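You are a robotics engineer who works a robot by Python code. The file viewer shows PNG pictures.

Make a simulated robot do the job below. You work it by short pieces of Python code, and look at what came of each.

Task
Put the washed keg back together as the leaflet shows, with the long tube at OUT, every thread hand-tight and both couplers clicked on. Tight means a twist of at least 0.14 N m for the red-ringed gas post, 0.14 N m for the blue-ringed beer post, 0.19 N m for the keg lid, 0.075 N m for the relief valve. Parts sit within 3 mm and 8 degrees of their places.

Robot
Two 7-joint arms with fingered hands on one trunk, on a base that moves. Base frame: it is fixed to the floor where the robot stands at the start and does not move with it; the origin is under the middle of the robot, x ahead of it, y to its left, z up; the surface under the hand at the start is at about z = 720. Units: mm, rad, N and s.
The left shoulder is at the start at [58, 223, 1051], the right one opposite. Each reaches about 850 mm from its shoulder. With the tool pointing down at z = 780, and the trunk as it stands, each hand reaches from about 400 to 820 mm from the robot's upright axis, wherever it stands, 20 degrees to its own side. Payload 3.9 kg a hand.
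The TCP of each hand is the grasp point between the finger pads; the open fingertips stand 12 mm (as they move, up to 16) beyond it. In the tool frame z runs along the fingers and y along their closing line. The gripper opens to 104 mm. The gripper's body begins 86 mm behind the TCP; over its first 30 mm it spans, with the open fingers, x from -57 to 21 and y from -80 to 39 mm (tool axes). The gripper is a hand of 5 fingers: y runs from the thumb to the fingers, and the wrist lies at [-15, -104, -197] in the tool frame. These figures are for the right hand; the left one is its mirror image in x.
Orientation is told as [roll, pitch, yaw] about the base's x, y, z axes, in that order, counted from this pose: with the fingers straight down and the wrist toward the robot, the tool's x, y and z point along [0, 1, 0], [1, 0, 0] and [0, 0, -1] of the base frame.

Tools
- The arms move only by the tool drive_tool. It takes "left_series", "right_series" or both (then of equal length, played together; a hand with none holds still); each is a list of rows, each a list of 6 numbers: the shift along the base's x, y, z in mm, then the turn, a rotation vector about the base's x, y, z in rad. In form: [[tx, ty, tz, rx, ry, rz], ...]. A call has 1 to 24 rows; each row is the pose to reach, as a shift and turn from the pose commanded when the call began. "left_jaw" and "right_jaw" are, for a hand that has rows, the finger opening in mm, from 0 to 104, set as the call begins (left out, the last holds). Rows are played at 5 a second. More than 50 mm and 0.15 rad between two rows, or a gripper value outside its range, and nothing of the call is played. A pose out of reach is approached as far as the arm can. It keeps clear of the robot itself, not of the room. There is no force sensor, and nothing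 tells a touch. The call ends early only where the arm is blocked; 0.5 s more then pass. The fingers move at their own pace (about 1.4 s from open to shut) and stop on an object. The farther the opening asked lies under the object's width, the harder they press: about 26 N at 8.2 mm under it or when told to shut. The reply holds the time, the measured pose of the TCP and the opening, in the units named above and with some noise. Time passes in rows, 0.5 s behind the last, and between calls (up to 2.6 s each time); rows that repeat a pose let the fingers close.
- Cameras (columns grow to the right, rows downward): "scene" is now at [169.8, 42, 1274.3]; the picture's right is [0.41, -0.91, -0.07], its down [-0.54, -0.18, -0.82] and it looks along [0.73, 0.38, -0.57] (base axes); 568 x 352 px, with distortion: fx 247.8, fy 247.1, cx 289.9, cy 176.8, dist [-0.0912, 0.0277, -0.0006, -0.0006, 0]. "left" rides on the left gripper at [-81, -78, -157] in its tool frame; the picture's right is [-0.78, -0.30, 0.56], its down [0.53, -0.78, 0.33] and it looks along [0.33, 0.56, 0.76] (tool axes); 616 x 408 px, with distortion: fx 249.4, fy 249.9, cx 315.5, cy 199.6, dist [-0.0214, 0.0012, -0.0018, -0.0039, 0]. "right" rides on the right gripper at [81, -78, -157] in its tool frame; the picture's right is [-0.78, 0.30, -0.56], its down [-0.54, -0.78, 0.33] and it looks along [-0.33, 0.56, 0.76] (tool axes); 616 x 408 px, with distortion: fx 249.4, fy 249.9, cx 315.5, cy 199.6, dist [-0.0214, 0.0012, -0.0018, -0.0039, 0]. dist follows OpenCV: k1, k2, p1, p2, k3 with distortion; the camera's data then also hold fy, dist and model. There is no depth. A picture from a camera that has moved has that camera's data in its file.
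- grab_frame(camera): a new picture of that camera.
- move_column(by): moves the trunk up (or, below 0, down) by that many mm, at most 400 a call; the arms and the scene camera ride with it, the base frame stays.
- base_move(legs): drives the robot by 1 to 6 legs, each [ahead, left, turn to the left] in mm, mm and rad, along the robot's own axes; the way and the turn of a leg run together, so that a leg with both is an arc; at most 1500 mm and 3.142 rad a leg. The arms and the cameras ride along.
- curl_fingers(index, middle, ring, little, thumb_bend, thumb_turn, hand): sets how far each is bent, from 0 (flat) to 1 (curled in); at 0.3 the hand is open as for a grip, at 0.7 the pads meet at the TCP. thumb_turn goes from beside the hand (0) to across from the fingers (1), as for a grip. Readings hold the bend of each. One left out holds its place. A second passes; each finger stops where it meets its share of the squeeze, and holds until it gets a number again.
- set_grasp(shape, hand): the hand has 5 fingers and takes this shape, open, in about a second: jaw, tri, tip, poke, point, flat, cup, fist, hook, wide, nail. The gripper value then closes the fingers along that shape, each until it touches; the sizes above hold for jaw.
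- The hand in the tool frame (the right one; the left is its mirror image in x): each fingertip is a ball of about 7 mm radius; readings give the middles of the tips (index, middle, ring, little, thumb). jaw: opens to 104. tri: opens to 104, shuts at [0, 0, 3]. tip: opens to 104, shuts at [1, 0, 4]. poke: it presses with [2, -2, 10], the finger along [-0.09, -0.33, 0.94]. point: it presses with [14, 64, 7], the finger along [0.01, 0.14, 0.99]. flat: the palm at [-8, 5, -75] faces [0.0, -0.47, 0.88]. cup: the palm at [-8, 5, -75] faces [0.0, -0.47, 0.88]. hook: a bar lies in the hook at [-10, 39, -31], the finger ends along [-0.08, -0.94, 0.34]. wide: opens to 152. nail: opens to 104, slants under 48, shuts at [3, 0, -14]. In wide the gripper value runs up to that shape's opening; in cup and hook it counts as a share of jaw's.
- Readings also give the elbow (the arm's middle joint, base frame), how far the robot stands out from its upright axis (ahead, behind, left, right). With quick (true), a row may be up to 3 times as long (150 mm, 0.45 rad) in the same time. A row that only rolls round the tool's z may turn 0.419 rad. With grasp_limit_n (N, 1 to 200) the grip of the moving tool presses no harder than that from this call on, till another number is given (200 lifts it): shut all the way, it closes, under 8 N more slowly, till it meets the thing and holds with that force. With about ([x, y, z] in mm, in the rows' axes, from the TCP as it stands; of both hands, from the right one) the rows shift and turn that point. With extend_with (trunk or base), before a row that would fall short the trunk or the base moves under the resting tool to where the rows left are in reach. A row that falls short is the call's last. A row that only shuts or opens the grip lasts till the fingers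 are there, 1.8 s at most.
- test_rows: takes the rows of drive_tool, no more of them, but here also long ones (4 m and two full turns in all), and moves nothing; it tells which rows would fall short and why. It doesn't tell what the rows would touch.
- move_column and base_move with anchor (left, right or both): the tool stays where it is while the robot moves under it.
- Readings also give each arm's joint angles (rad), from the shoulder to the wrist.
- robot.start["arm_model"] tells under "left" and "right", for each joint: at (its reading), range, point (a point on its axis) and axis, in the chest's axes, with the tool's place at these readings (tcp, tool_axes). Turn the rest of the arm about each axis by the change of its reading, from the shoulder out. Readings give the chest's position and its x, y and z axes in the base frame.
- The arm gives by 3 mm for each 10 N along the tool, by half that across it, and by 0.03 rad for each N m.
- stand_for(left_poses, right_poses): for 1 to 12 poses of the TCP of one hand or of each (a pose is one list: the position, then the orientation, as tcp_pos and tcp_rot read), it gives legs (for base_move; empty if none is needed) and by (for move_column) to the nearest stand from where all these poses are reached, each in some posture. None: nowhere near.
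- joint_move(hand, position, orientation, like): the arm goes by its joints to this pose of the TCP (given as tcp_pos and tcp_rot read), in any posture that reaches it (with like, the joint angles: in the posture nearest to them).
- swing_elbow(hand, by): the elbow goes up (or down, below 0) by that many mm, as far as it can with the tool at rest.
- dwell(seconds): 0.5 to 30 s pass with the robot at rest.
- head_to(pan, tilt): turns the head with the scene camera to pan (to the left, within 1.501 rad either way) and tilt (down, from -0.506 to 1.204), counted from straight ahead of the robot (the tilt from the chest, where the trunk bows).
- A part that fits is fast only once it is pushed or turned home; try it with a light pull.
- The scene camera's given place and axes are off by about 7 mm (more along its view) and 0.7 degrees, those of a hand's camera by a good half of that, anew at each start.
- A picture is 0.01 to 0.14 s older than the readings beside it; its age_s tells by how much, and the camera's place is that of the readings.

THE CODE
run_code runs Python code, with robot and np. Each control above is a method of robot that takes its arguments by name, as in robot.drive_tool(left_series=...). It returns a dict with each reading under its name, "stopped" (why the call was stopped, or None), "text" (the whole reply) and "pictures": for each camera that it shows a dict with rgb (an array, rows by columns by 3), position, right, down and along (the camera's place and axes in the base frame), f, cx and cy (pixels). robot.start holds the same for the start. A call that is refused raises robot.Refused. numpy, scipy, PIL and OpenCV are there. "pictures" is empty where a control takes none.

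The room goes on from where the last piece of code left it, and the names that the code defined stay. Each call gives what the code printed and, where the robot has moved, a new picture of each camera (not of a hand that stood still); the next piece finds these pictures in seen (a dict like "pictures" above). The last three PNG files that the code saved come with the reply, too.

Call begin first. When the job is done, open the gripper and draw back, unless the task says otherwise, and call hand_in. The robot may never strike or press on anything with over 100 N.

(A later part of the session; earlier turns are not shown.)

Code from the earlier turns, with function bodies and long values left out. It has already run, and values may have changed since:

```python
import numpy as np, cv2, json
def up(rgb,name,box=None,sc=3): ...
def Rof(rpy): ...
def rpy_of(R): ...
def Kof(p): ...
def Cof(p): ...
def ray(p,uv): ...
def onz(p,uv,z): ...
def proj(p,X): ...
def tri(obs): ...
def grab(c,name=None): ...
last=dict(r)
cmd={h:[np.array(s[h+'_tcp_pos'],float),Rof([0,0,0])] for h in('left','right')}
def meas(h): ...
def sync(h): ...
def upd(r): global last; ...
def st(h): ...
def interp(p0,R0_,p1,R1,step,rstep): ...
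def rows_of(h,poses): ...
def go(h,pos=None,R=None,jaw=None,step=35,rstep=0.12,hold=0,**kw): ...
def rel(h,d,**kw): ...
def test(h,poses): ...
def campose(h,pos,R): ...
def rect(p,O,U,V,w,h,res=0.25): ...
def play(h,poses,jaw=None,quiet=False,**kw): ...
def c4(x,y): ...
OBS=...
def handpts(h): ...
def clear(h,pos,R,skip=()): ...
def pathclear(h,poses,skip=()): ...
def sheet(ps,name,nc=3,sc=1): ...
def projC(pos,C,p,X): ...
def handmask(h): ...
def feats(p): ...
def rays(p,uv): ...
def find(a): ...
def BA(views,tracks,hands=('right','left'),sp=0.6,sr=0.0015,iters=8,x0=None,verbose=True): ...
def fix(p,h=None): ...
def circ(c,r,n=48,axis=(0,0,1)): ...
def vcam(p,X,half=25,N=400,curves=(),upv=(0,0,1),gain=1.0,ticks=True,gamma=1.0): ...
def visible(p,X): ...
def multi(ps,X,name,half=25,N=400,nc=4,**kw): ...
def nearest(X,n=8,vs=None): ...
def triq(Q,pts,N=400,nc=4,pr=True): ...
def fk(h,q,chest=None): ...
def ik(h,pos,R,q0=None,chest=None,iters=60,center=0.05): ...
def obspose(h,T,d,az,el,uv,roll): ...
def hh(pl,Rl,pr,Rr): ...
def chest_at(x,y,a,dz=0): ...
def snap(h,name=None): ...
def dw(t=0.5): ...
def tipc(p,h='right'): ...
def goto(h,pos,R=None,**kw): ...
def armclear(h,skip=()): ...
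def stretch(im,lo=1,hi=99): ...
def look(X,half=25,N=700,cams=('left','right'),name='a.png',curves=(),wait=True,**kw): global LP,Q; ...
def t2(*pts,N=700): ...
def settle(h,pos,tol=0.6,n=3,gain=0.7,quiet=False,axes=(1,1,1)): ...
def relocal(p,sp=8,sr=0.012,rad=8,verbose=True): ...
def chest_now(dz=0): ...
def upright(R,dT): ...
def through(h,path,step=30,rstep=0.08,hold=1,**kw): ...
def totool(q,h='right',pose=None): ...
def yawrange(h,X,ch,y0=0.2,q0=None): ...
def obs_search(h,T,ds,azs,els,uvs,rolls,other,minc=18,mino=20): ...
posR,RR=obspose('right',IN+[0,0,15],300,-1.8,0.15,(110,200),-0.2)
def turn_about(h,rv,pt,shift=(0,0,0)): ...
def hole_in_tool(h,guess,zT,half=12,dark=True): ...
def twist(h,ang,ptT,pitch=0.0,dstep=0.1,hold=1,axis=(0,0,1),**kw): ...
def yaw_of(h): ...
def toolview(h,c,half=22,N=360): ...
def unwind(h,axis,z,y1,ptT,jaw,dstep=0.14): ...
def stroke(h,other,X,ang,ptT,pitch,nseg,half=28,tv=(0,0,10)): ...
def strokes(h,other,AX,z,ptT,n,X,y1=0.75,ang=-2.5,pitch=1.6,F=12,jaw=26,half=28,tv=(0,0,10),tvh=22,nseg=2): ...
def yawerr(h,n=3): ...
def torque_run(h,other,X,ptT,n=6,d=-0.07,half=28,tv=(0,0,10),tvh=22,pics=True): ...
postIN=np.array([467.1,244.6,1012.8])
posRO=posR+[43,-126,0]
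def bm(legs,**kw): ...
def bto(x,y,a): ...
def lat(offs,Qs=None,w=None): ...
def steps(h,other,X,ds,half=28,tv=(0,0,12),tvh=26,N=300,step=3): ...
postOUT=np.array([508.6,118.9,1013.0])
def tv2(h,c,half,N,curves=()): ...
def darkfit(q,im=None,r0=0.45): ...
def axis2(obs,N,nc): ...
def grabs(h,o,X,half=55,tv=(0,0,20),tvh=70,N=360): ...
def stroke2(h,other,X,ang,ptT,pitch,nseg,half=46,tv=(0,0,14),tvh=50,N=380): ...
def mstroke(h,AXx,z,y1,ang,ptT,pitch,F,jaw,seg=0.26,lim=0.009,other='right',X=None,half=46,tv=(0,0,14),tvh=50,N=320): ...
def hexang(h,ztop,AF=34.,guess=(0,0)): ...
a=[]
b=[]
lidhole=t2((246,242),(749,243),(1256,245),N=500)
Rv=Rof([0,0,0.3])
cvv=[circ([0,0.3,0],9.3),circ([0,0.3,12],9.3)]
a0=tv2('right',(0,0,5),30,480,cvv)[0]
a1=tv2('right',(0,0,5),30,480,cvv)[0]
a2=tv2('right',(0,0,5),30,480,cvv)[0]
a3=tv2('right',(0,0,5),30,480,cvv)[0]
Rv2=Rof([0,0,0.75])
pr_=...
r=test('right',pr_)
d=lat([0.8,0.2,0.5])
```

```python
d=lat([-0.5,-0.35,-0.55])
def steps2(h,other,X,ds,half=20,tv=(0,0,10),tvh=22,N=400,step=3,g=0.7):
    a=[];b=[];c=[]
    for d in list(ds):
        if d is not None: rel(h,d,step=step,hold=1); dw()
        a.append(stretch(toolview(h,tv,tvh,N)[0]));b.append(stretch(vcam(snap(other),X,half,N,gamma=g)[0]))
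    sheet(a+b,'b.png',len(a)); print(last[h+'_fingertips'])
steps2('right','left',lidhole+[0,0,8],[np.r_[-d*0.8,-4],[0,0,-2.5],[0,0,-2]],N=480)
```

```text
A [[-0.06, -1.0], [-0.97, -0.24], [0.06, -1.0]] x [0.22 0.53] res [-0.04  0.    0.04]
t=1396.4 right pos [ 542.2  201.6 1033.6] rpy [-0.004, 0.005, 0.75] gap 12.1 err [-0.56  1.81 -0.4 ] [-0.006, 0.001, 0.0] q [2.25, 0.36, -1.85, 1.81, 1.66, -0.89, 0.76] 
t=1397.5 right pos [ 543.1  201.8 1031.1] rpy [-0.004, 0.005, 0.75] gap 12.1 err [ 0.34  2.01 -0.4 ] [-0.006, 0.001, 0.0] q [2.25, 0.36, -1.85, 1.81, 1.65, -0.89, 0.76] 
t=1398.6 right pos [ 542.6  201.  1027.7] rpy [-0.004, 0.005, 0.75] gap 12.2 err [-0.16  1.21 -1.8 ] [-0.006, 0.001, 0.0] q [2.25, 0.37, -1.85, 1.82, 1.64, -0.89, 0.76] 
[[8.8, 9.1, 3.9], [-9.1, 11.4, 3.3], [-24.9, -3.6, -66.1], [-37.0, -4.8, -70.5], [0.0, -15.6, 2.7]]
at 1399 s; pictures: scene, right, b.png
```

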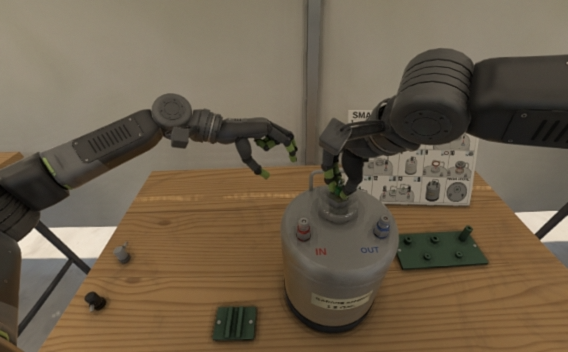

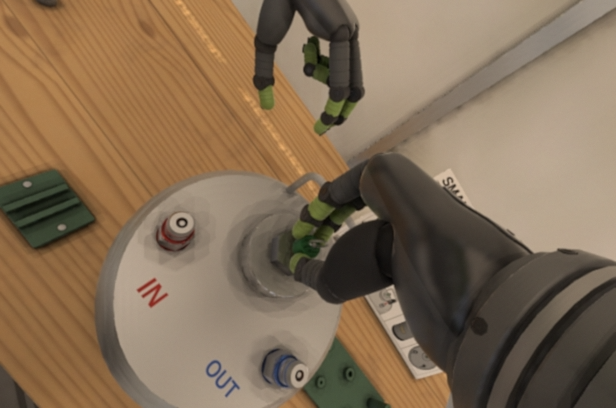

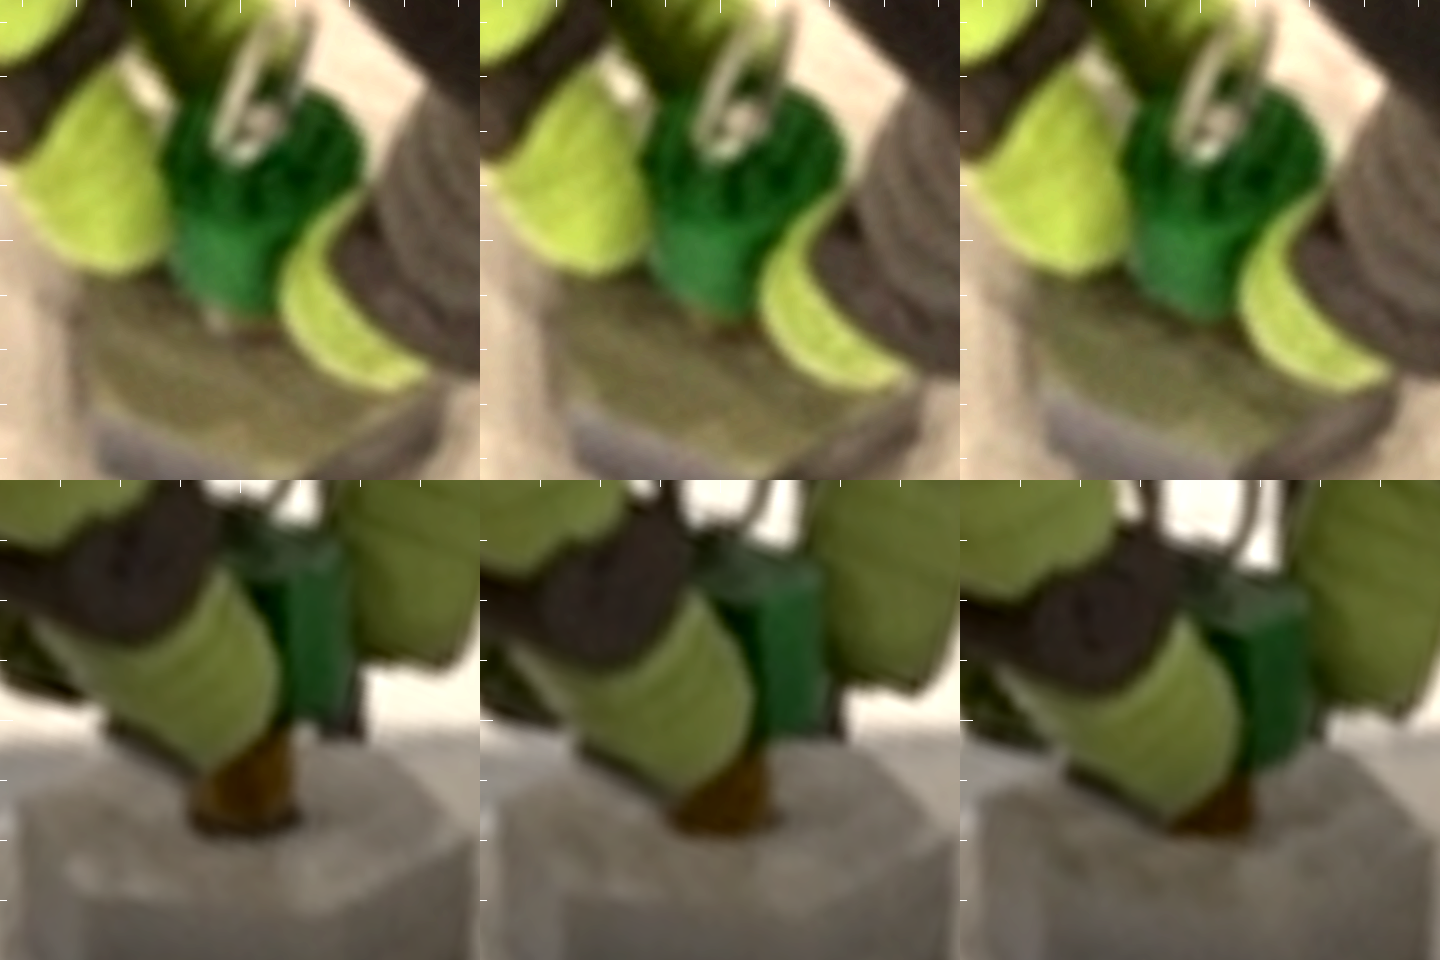

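```python
steps2('right','left',lidhole+[0,0,8],[[0,0,-1.5],[0,0,-1.5]],N=400)
import shutil; shutil.copy('b.png','a.png')
vT=np.array([-0.8,-0.3,0]); XV=lidhole+[0,0,14]
stroke2('right','left',XV,-1.25,vT,1.5,3,half=24,tv=(0,0,3),tvh=24,N=420)
```

```text
t=1399.9 right pos [ 542.3  200.3 1025.2] rpy [-0.004, 0.004, 0.75] gap 12.1 err [-0.46  0.51 -2.8 ] [-0.006, 0.0, 0.0] q [2.24, 0.37, -1.86, 1.82, 1.64, -0.88, 0.77] 
t=1401.0 right pos [ 542.4  200.5 1024.9] rpy [-0.004, 0.004, 0.75] gap 11.2 err [-0.36  0.71 -1.6 ] [-0.006, 0.0, 0.0] q [2.24, 0.37, -1.86, 1.82, 1.63, -0.88, 0.77] 
[[8.8, 9.1, 3.9], [-9.1, 11.4, 3.3], [-24.9, -3.6, -66.1], [-37.0, -4.8, -70.5], [-0.2, -14.8, 3.2]]
t=1403.0 right pos [ 544.7  200.  1025.2] rpy [0.001, 0.001, 0.334] gap 10.8 err [ 1.59  0.15 -1.2 ] [0.001, 0.001, 0.001] q [2.36, 0.25, -1.95, 1.84, 1.54, -1.0, 1.32] 
t=1404.9 right pos [ 544.9  199.9 1025.5] rpy [-0.004, 0.0, -0.082] gap 10.1 err [ 1.45  0.13 -0.8 ] [-0.004, 0.0, 0.001] q [2.42, 0.1, -1.99, 1.78, 1.6, -1.2, 1.71] 
t=1407.1 right pos [ 543.9  199.8 1025.7] rpy [-0.005, 0.002, -0.501] gap 11.7 err [ 0.17  0.24 -0.5 ] [-0.003, 0.004, -0.001] q [2.4, -0.02, -1.97, 1.63, 1.71, -1.45, 2.01] 
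[[8.3, 9.1, 3.4], [-7.6, 11.5, 4.4], [-24.9, -3.6, -66.1], [-37.0, -4.8, -70.5], [-0.4, -16.3, 2.7]]
at 1408 s; pictures: scene, right, a.png, b.png
```

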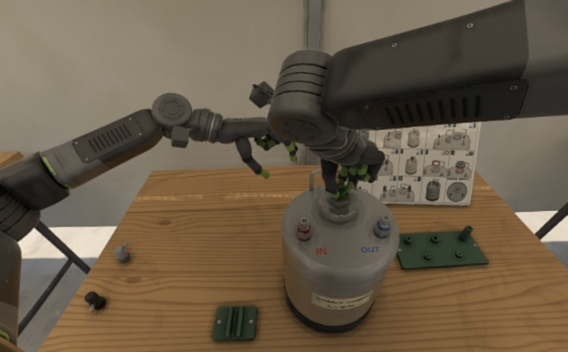

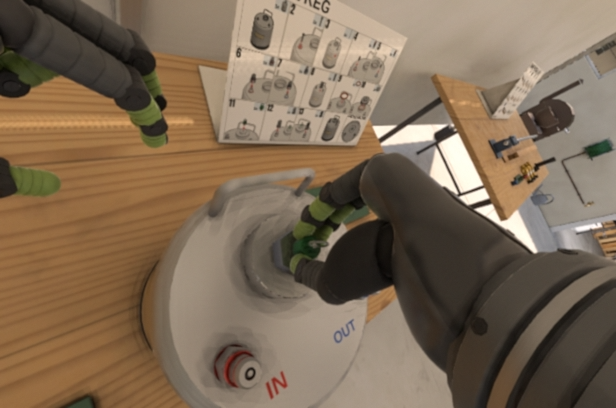

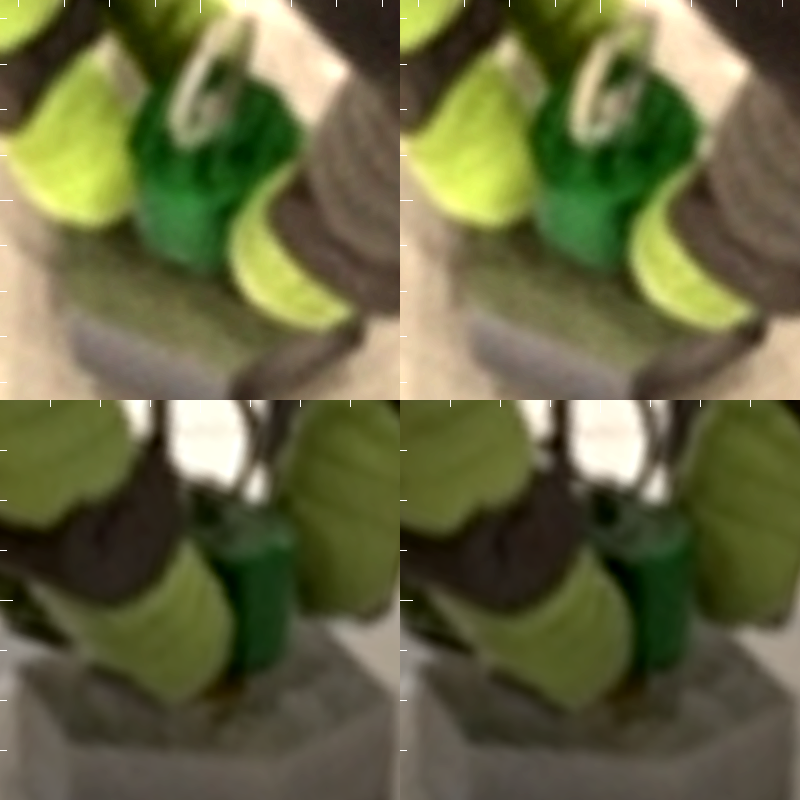

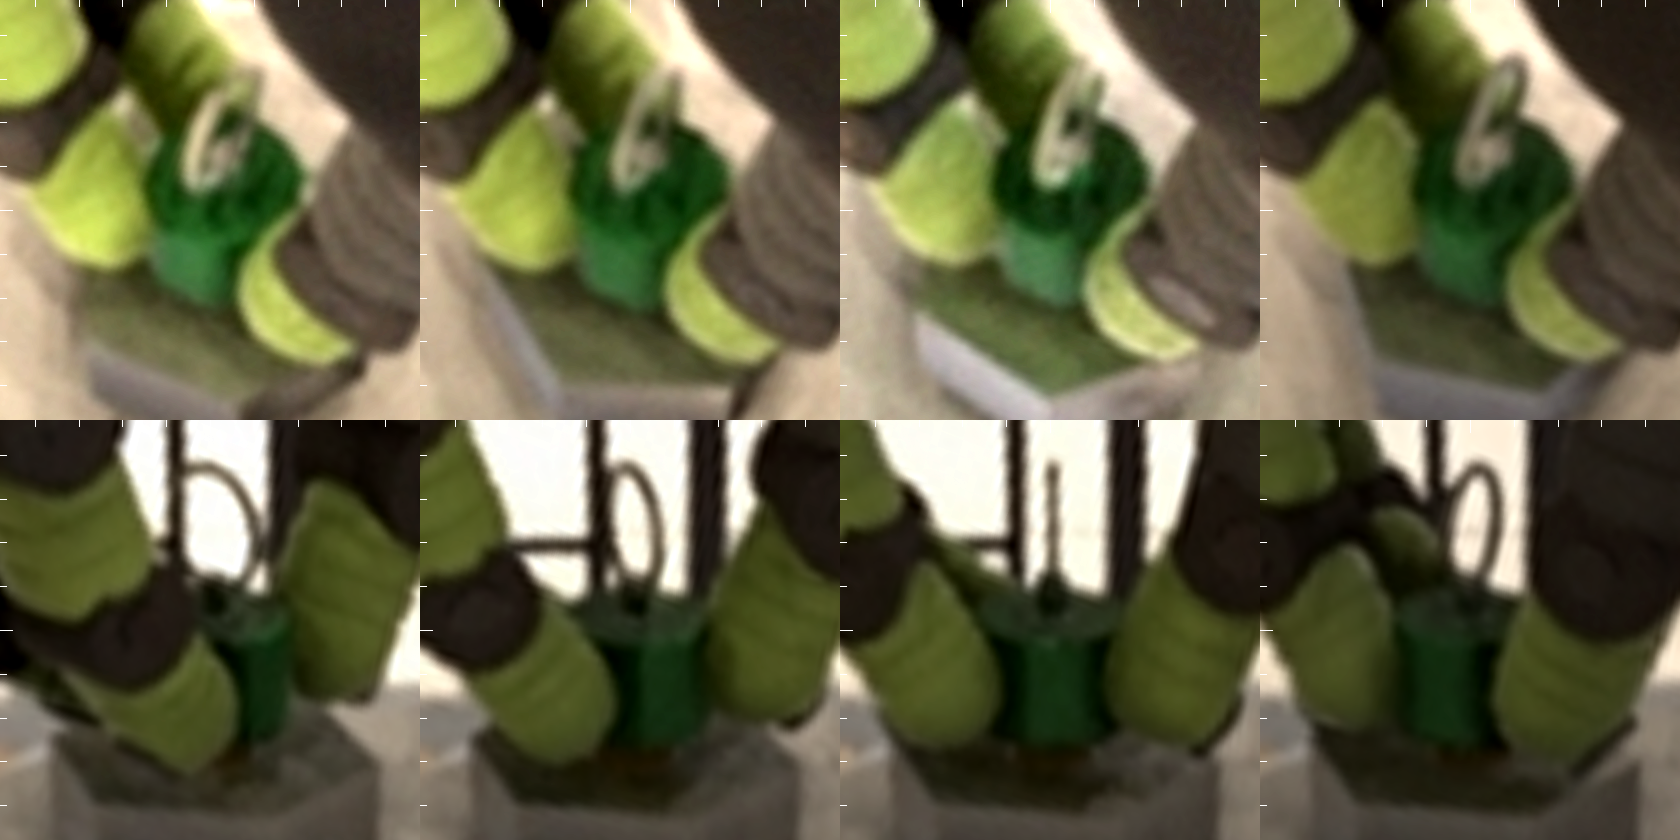

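```python
AV=np.array([542.6,199.7]); vT=np.array([-0.3,0.0,0])
r=test('right',[(np.r_[AV,1026.5],[0,0,y]) for y in (0.3,1.2,2.05)])
def vstroke(y1,ang,F,z=1026.5,nseg=3,jaw=30):
    unwind('right',AV,z,y1,vT,jaw)
    go('right',jaw=0,hold=7,grasp_limit_n=F,quiet=True); print('grip',last['right_finger_gap'],meas('right')[0]-cmd['right'][0],last['right_fingertips'][:2],last['right_fingertips'][4])
    for i in range(nseg+1):
        if i: twist('right',ang/nseg,vT,pitch=0,quiet=True); dw(); print(round(yaw_of('right'),2),round(yawerr('right',1)*1000,1),end='; ')
        a.append(stretch(toolview('right',(0,0,3),24,300)[0]));b.append(stretch(vcam(snap('left'),XV,24,300,gamma=0.7)[0]))
    print()
a=[];b=[]
vstroke(2.0,-2.5,10,nseg=2); vstroke(2.0,-2.5,10,nseg=2); sheet(a+b,'b.png',len(a))
```

```text
every row is in reach
right fingertips at the last pose, as now bent (base frame): [[532.0, 205.0, 1021.0], [545.0, 215.0, 1021.0], [567.0, 208.0, 1091.0], [578.0, 213.0, 1096.0], [551.0, 186.0, 1022.0]]
grip 10.1 [ 0.77  0.82 -1.4 ] [[7.7, 11.5, 4.1], [-8.7, 12.3, 4.6]] [0.8, -14.5, 2.7]
0.75 0.0; -0.5 -4.0; 
grip 9.9 [ 0.17  0.02 -2.5 ] [[8.3, 10.7, 3.8], [-9.0, 9.9, 4.1]] [-0.8, -14.7, 3.9]
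0.75 -3.0; -0.51 -5.0;
at 1440 s; pictures: scene, b.png
```

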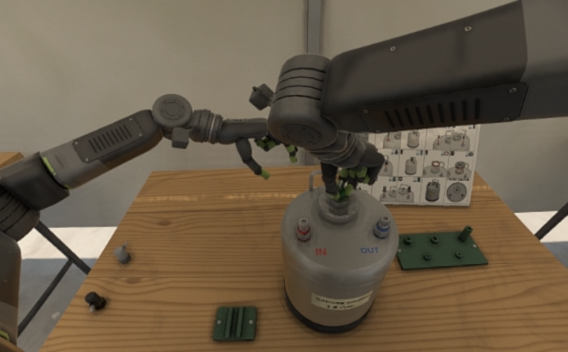

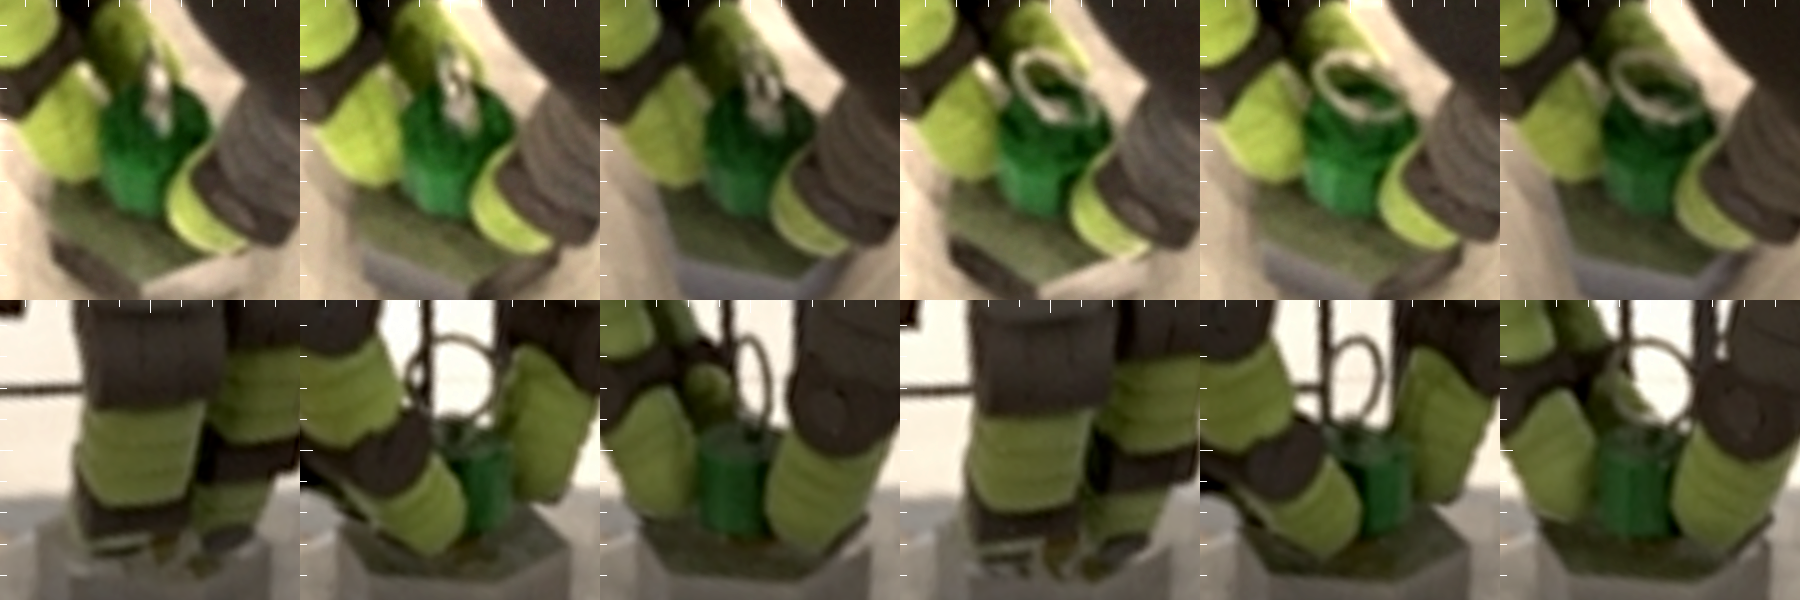

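```python
a=[];b=[]
for k in range(3): vstroke(2.0,-2.5,10,nseg=1,z=1026.8)
sheet(a+b,'b.png',len(a))
```

```text
grip 12.2 [ 1.07 -0.28 -1.4 ] [[8.9, 12.1, 3.9], [-9.5, 13.0, 4.4]] [0.1, -13.9, 3.3]
-0.5 1.0; 
grip 11.3 [ 0.87 -0.18 -1.8 ] [[9.3, 10.8, 3.8], [-9.2, 8.8, 2.9]] [0.4, -14.8, 2.5]
-0.5 -2.0; 
grip 9.3 [ 0.17 -0.08 -2.6 ] [[8.5, 11.5, 3.4], [-8.7, 11.2, 3.9]] [0.3, -13.9, 2.7]
-0.5 4.0;
at 1484 s; pictures: scene, b.png
```

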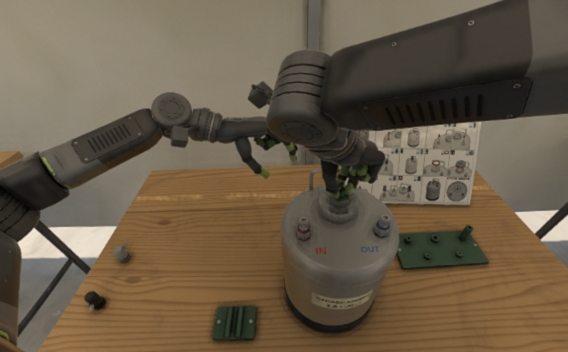

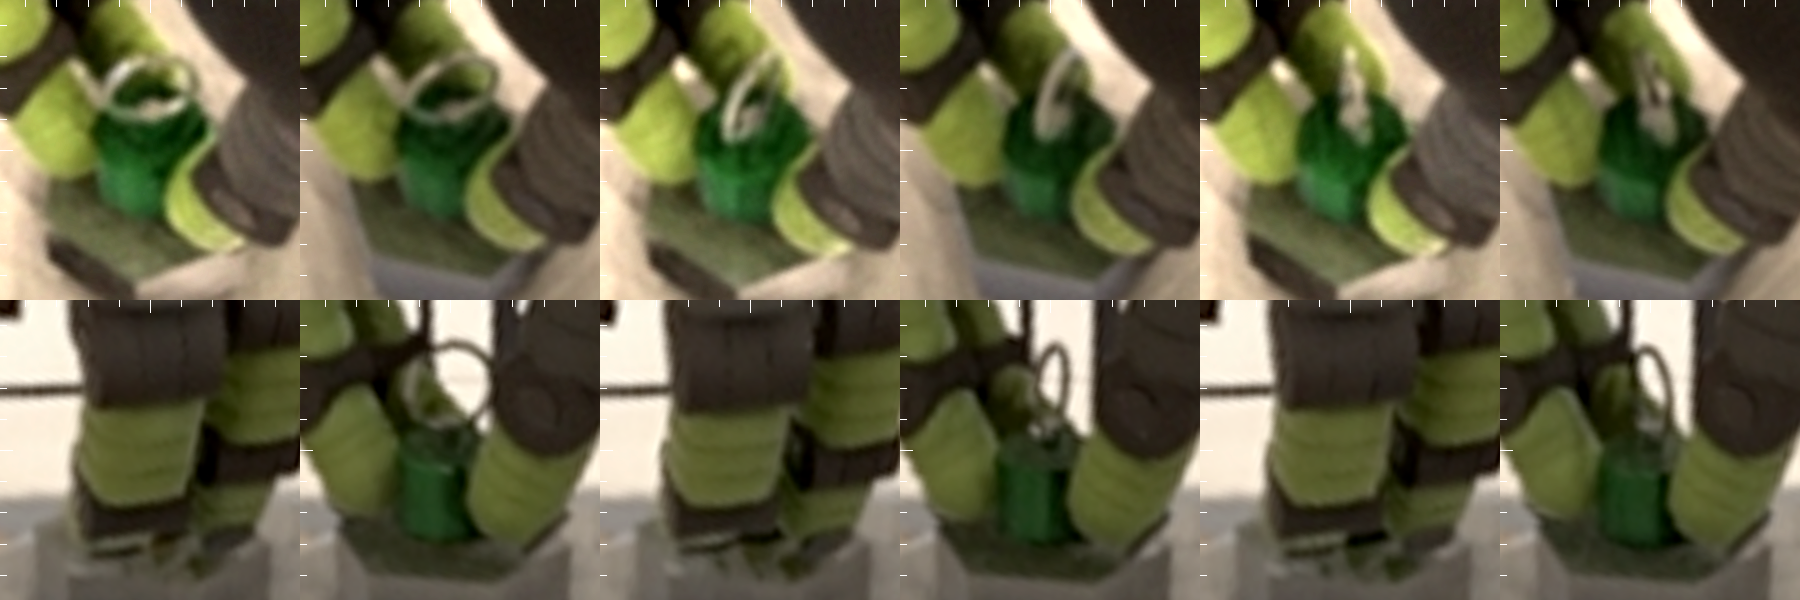

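```python
a=[];b=[]
for k in range(3): vstroke(2.0,-2.5,11,nseg=1,z=1026.8)
sheet(a+b,'b.png',len(a))
```

```text
grip 10.6 [ 1.87 -0.98 -1.7 ] [[9.4, 10.6, 2.5], [-8.8, 10.5, 2.8]] [-0.2, -13.1, 3.2]
-0.5 2.0; 
grip 12.7 [ 0.27  1.52 -1.9 ] [[9.0, 9.9, 4.1], [-8.6, 10.6, 2.9]] [-0.1, -13.7, 1.4]
-0.5 1.0; 
grip 10.2 [ 0.77  0.02 -1.7 ] [[8.7, 10.2, 3.7], [-8.4, 12.1, 3.7]] [0.0, -14.1, 2.9]
-0.5 3.0;
at 1530 s; pictures: scene, right, b.png
```

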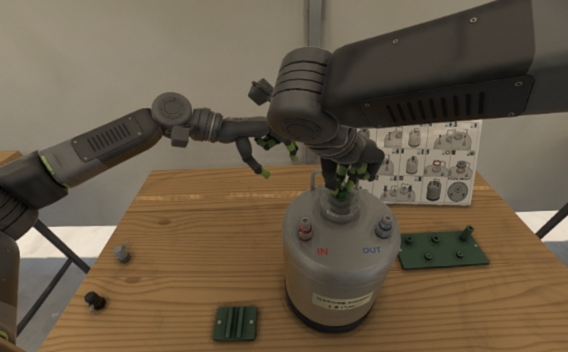

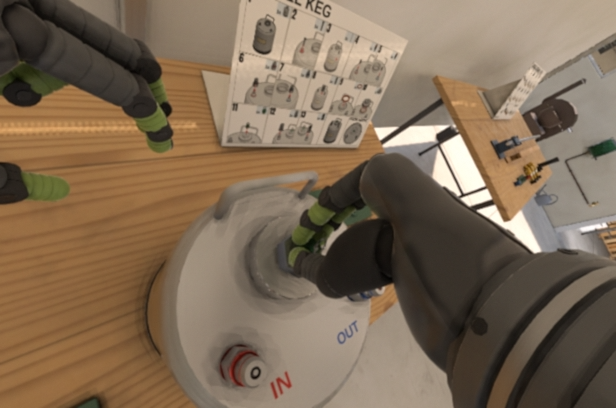

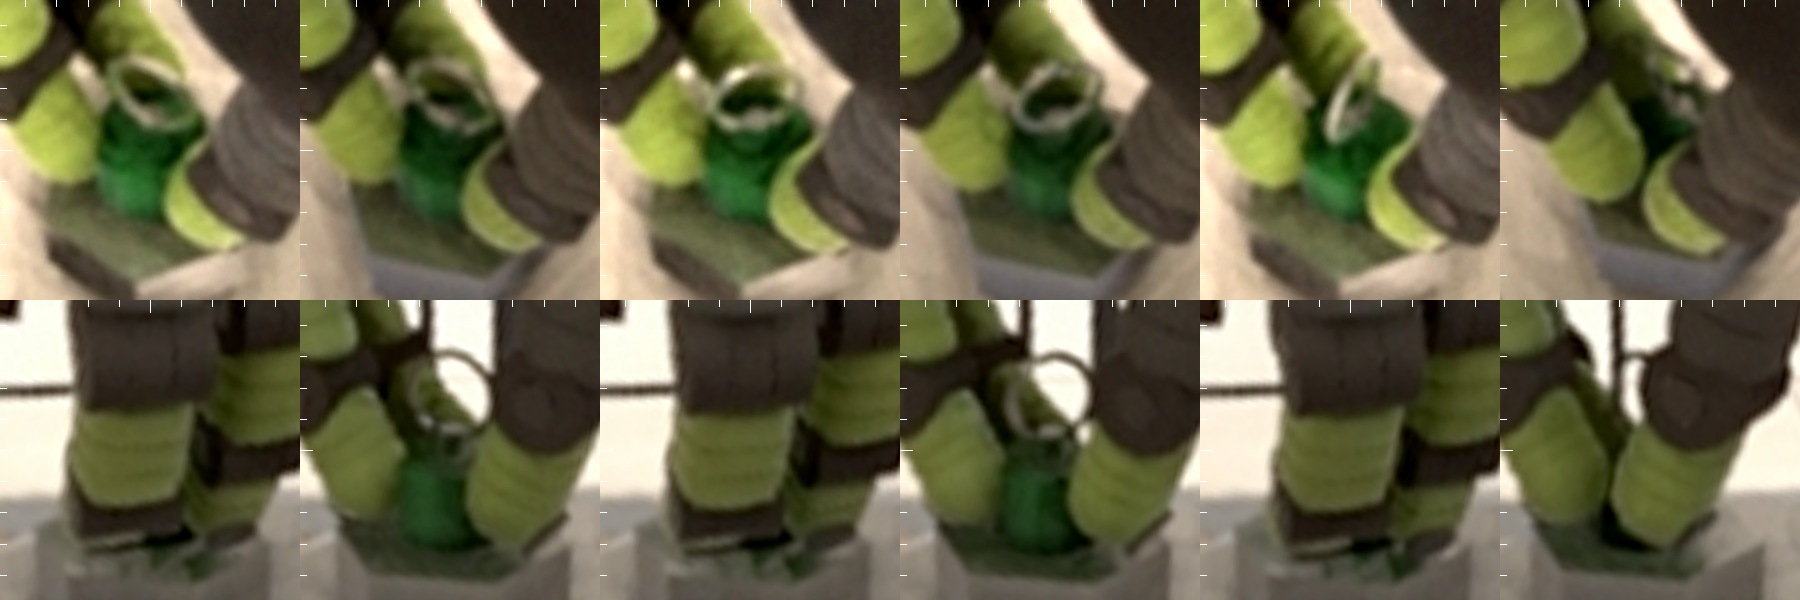

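```python
st('right'); print(last['right_fingertips'])
go('right',jaw=32,hold=4); unwind('right',AV,1026.8,0.2,vT,32)
look(XV,26,620,cams=('right','left','scene'),gamma=0.7)
```

```text
t=1530.4 right pos [ 545.4  205.  1025.9] rpy [0.009, -0.002, -0.497] gap 7.0 err [ 2.66  5.04 -0.9 ] [0.007, -0.006, 0.003] q [2.42, -0.03, -1.98, 1.64, 1.72, -1.44, 2.01] 
[[8.5, 6.0, 3.3], [-9.8, 13.2, 4.3], [-24.9, -3.8, -66.2], [-36.7, -5.0, -69.7], [3.1, -11.3, 2.9]]
t=1532.5 right pos [ 544.7  199.4 1025.5] rpy [-0.004, 0.002, -0.498] gap 33.3 err [ 1.96 -0.56 -1.3 ] [-0.003, 0.004, 0.002] q [2.42, -0.03, -1.98, 1.64, 1.72, -1.44, 2.01]
at 1536 s; pictures: scene, right, a.png
```

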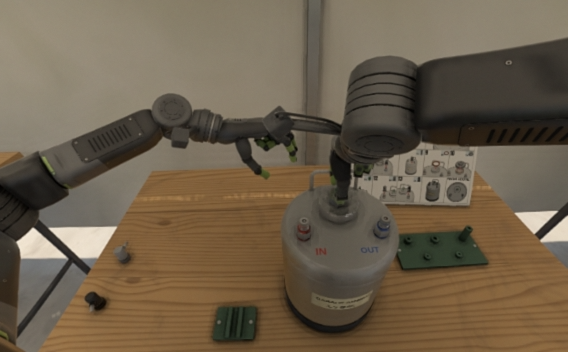

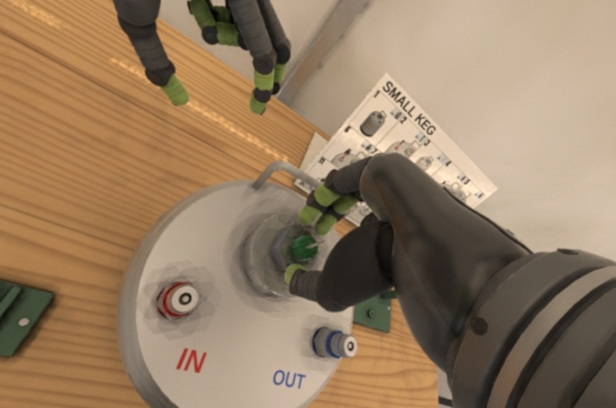

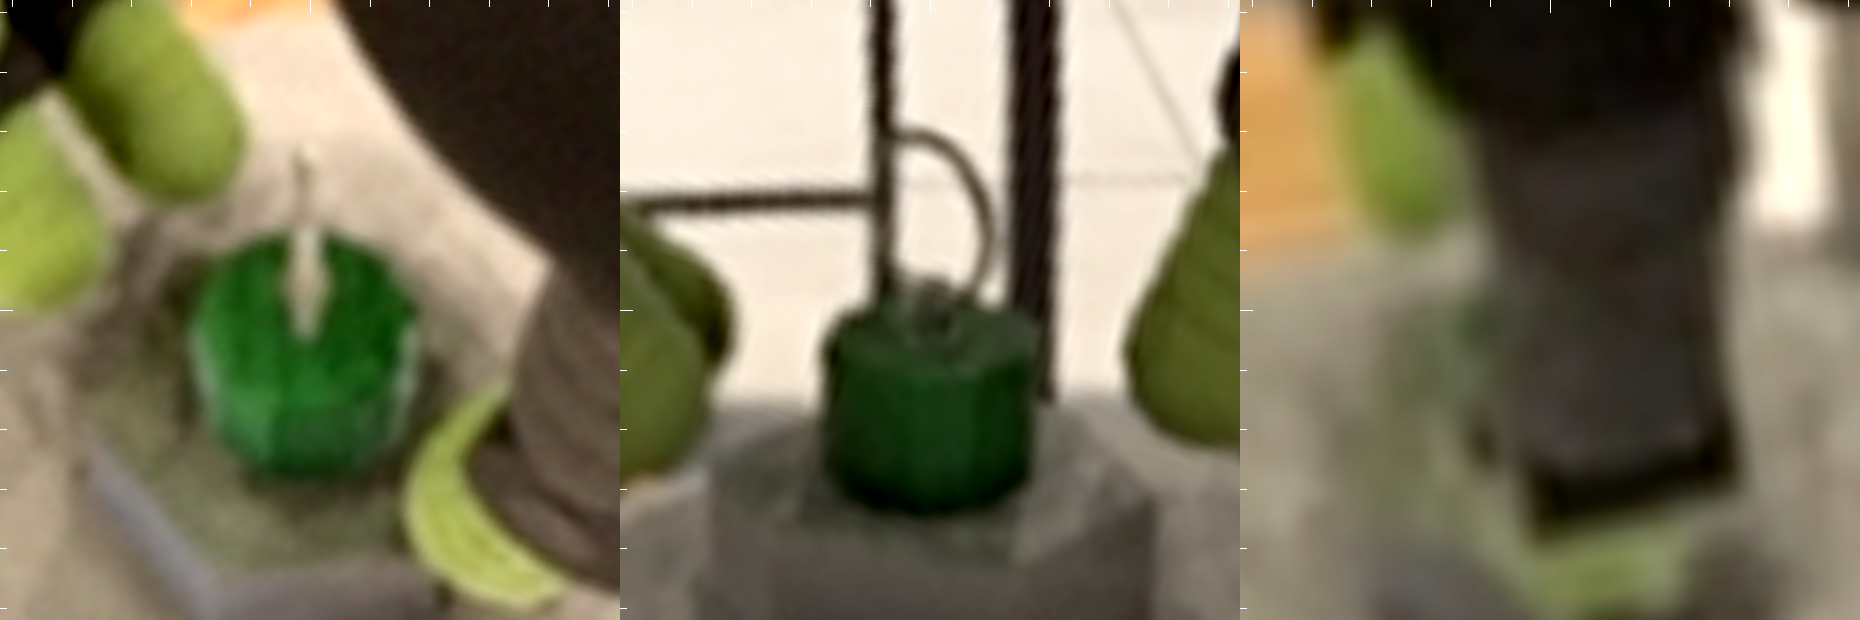

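```python
a=[];b=[]
def vfirm(y1,F,n,d=-0.1,z=1025.8):
    unwind('right',AV,z,y1,vT,30)
    go('right',jaw=0,hold=7,grasp_limit_n=F,quiet=True); print('grip',last['right_finger_gap'],meas('right')[0]-cmd['right'][0],last['right_fingertips'][:2],last['right_fingertips'][4])
    for i in range(n+1):
        if i: twist('right',d,vT,pitch=0,dstep=0.05,quiet=True)
        dw(); print(round(yaw_of('right'),2),round(yawerr('right',2)*1000,1),last['right_finger_gap'],end='; ')
        a.append(stretch(toolview('right',(0,0,3),24,300)[0]));b.append(stretch(vcam(snap('left'),XV+[0,0,5],20,300,gamma=0.7)[0]))
    print(); print(last['right_fingertips'])
vfirm(0.55,18,5); sheet(a+b,'b.png',len(a))
```

```text
grip 9.6 [-0.04  0.64 -1.2 ] [[10.3, 7.6, 3.5], [-9.0, 10.7, 2.3]] [0.0, -15.0, 3.1]
0.55 0.0 9.6; 0.46 8.0 9.4; 0.36 6.0 10.0; 0.26 9.0 7.8; 0.15 4.0 7.0; 0.06 4.5 7.3; 
[[7.5, 3.9, 3.4], [-8.6, 12.8, 3.4], [-26.4, -4.0, -63.9], [-36.7, -5.8, -71.1], [0.0, -12.8, 1.6]]
at 1550 s; pictures: scene, right, b.png
```

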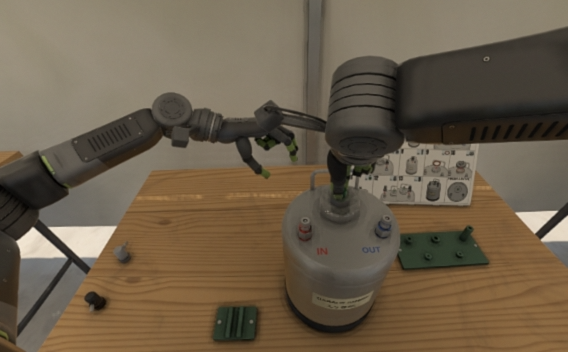

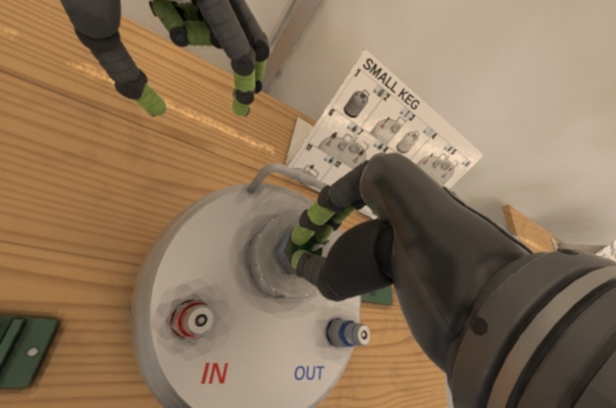

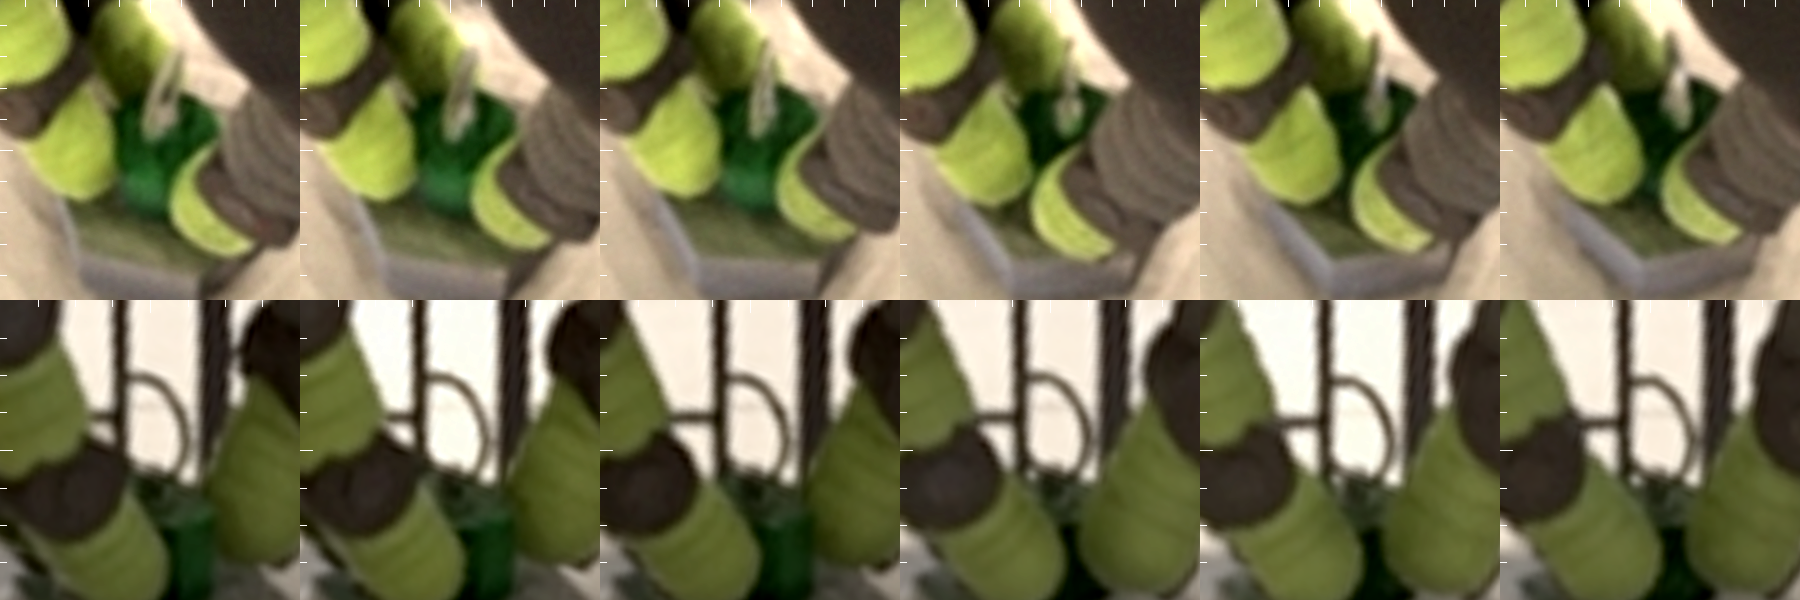

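```python
go('right',jaw=36,hold=4,grasp_limit_n=10); rel('right',[0,0,55],step=14)
OBS['valveon']=(542.8,199.8,10,1043); OBS.pop('valve'); OBS.pop('popIN'); OBS.pop('popOUT'); OBS['postIN']=(467.1,244.6,13,1013); OBS['postOUT']=(508.6,118.9,13,1013)
look(XV,45,560,cams=('right','left','scene'),gamma=0.8)
oth=[(np.r_[postIN[:2],z_],Rof([0,0,y_])) for z_ in (1020,1080) for y_ in (0.3,-0.3,-0.9,-1.3)]
ovr=obs_search('right',postIN,[230,270],[-1.7,-2.0],[0.2],[(186,130),(166,250)],[-0.6,-0.2,0.3],oth,minc=28,mino=30)
```

```text
t=1552.3 right pos [ 544.3  200.2 1025.1] rpy [-0.006, -0.002, 0.051] gap 37.1 err [ 1.71  0.2  -0.7 ] [-0.006, -0.002, 0.001] q [2.37, 0.17, -1.93, 1.82, 1.53, -1.19, 1.6] 
t=1553.6 right pos [ 542.   200.7 1078.8] rpy [-0.004, -0.002, 0.051] gap 37.1 err [-0.59  0.7  -2.  ] [-0.004, -0.002, 0.001] q [2.43, 0.18, -1.86, 1.74, 1.64, -1.26, 1.48]
at 1554 s; pictures: scene, right, a.png
```

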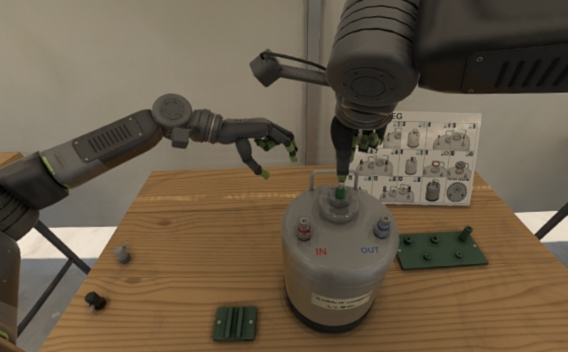

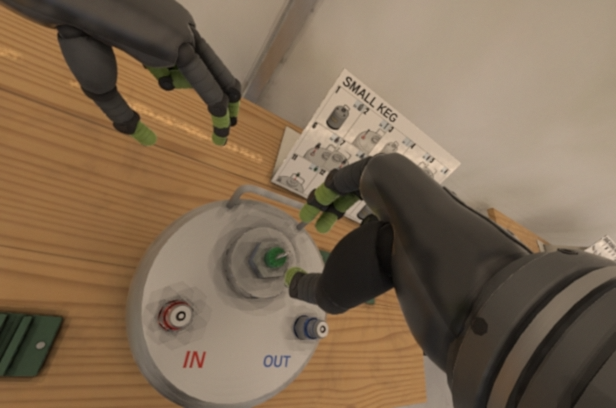

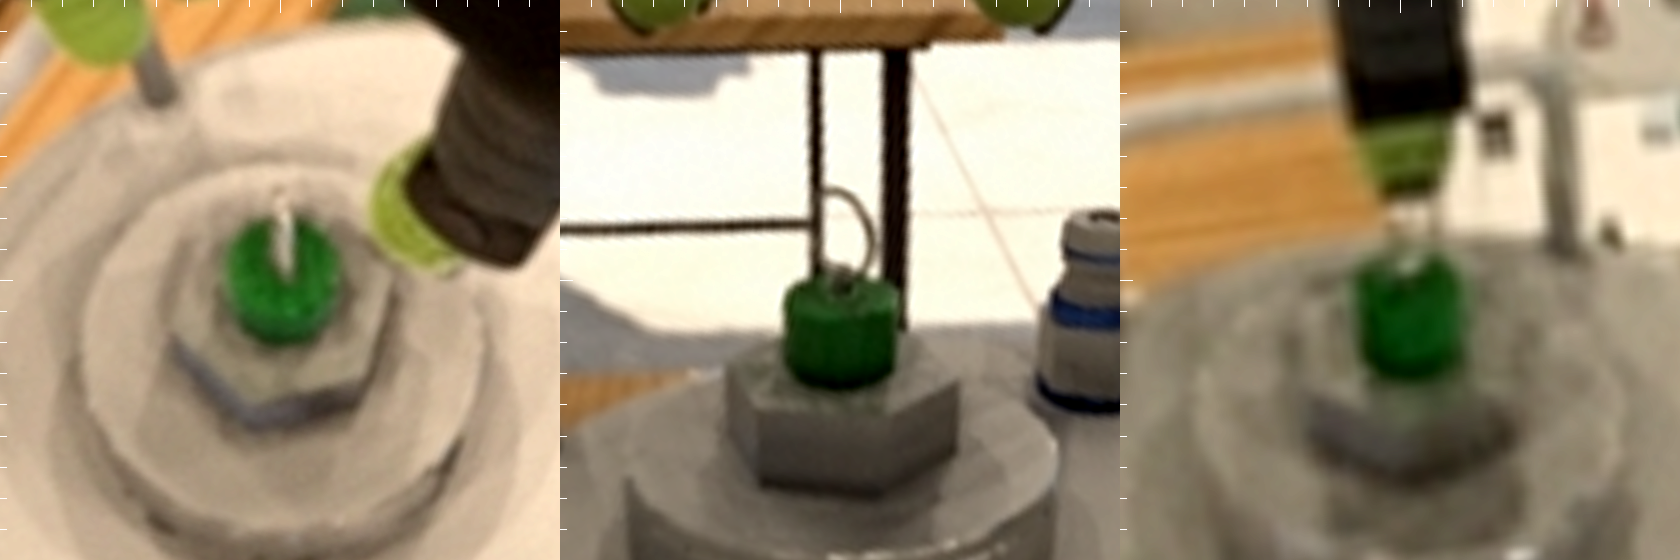

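```python
ovr=obs_search('right',postIN,[260,300],[-1.5,-1.8,-2.1],[0.2],[(186,130),(166,250),(150,340)],[-0.9,-0.4,0.1,0.6],oth,minc=25,mino=25)
print(ik('right',posR,RR)[:3], ik('right',posRO,RR)[:3])
```

```text
0 260 -1.8 0.2 (150, 340) 0.1 [ 514.39  149.11 1118.53] [ 0.2  -1.43  1.23] (36.3, 'postOUT') 29 [ 0.82  0.66 -0.67  1.97 -0.3   0.48  1.62] 0.54 [ 306.96 -260.25  916.52]
1 300 -1.5 0.2 (186, 130) -0.4 [ 588.44  115.97 1063.69] [-0.57 -0.77  1.94] (33.4, 'keg') 42 [ 1.7   0.87 -1.58  1.67 -0.08  0.69  1.26] 0.84 [ 347.25 -305.16 1112.63]
2 300 -1.5 0.2 (166, 250) -0.4 [ 535.22  133.96 1113.58] [-0.81 -1.03  2.43] (50.2, 'postOUT') 30 [ 1.53  0.79 -1.39  1.61  0.13  0.99  1.12] 0.9 [ 362.66 -287.48 1076.28]
3 300 -1.5 0.2 (150, 340) 0.1 [ 543.27  128.25 1126.47] [ 0.2  -1.43  1.53] (46.8, 'postOUT') 58 [ 1.32  0.74 -1.24  1.58  0.31  0.97  1.34] 0.93 [ 361.63 -275.77 1026.18]
4 300 -1.8 0.2 (186, 130) -0.4 [ 545.01   85.85 1063.69] [-0.57 -0.77  1.64] (33.9, 'keg') 47 [ 1.81  1.13 -1.7   2.11 -0.06  0.22  1.27] 0.41 [ 278.07 -355.18 1125.66]
5 300 -1.8 0.2 (186, 130) 0.1 [ 539.7    75.58 1008.37] [ 0.12 -0.77  1.04] (27.1, 'keg') 68 [ 1.83  1.13 -1.86  2.08  0.07  0.19  1.54] 0.43 [ 276.9  -355.86 1125.07]
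6 300 -1.8 0.2 (150, 340) 0.1 [ 505.49  110.93 1126.47] [ 0.2  -1.43  1.23] (42.8, 'postOUT') 44 [ 0.79  0.78 -0.62  2.   -0.18  0.53  1.58] 0.51 [ 286.26 -291.08  931.69]
7 300 -2.1 0.2 (186, 130) -0.4 [ 494.61   69.92 1063.69] [-0.57 -0.77  1.34] (42.0, 'keg') 41 [ 1.63  1.28 -1.48  2.49  0.33 -0.34  0.88] 0.02 [ 233.98 -375.86 1103.23]
8 300 -2.1 0.2 (186, 130) 0.1 [ 486.51   61.67 1008.37] [ 0.12 -0.77  0.74] (26.5, 'postOUT') 75 [ 1.4   1.31 -1.42  2.48  0.26 -0.35  1.29] 0.03 [ 220.92 -379.42 1081.81]
(array([ 0.83,  1.01, -0.72,  2.09, -0.27,  0.29,  1.48]), np.float64(2.617680976461841e-13), np.float64(0.42727840718239474)) (array([ 1.2 ,  1.27, -1.17,  1.76,  0.3 ,  0.73,  1.1 ]), np.float64(3.5732619358167125e-13), np.float64(0.7536100984660554))
at 1554 s; pictures: none, as the robot has not moved
```

```python
posRC=np.array([590,45,1000.]); RRC=Rof([0.25,-0.72,1.12])
c0=campose('right',posRC,RRC); print(c0['position'],proj(c0,postIN),proj(c0,postOUT),clear('right',posRC,RRC),ik('right',posRC,RRC,q0=[1.24,0.72,-1.0,1.38,2.38,-0.92,-0.92])[:3])
print([round(hh(np.r_[postOUT[:2],1030],Rof([0,0,y]),posRC,RRC)) for y in (0.4,0,-0.6,-1.2)])
pr_=[([570,80,1085],[0,0,0.8]),([600,20,1050],[0.15,-0.45,1.1]),(posRC,RRC)]
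print(pathclear('right',pr_)); r=test('right',pr_)
if 'every row' in r['text']: through('right',pr_)
pl_=[([590,430,1000],[-0.15,-0.3,-0.8]),([460,680,900],[0,0,-0.2]),([420,750,850],[0,0,0])]
print(pathclear('left',pl_)); r=test('left',pl_)
if 'every row' in r['text']:
    through('left',pl_); dw(); CV=[snap('left')]
```

```text
[ 479.31  -92.69 1078.  ] [163.51 112.67] [205.36 161.39] (38.8, 'keg') (array([ 0.81,  0.57, -0.28,  1.68,  1.82, -1.21, -0.6 ]), np.float64(2.3292773571724575e-13), np.float64(0.7940768042373325))
[42, 25, 17, 17]
[(45.2, 'handle3'), (65.2, 'handle3'), (38.8, 'keg')]
every row is in reach
right fingertips at the last pose, as now bent (base frame): [[590.0, 68.0, 1014.0], [607.0, 63.0, 1011.0], [608.0, -4.0, 1030.0], [618.0, -12.0, 1032.0], [582.0, 30.0, 979.0]]
t=1559.6 right pos [589.8  45.5 998.9] rpy [0.248, -0.721, 1.122] gap 37.1 err [-0.2  0.5 -1.1] [0.0, -0.002, 0.001] q [1.34, 0.99, -1.23, 1.69, 2.58, -0.71, -1.03] 
[(35.6, 'handle1'), (115.3, 'handle1'), (71.7, 'grey')]
every row is in reach
left fingertips at the last pose, as now bent (base frame): [[454.0, 740.0, 847.0], [454.0, 757.0, 847.0], [414.0, 774.0, 906.0], [413.0, 785.0, 913.0], [387.0, 749.0, 848.0]]
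t=1564.3 left pos [420.9 748.6 849.9] rpy [-0.003, 0.002, -0.001] gap 51.5 err [ 0.9 -1.4 -0.1] [-0.003, 0.002, -0.001] q [1.58, 1.92, -1.69, 1.74, 1.73, -0.74, -0.26]
at 1565 s; pictures: scene, right, left
```

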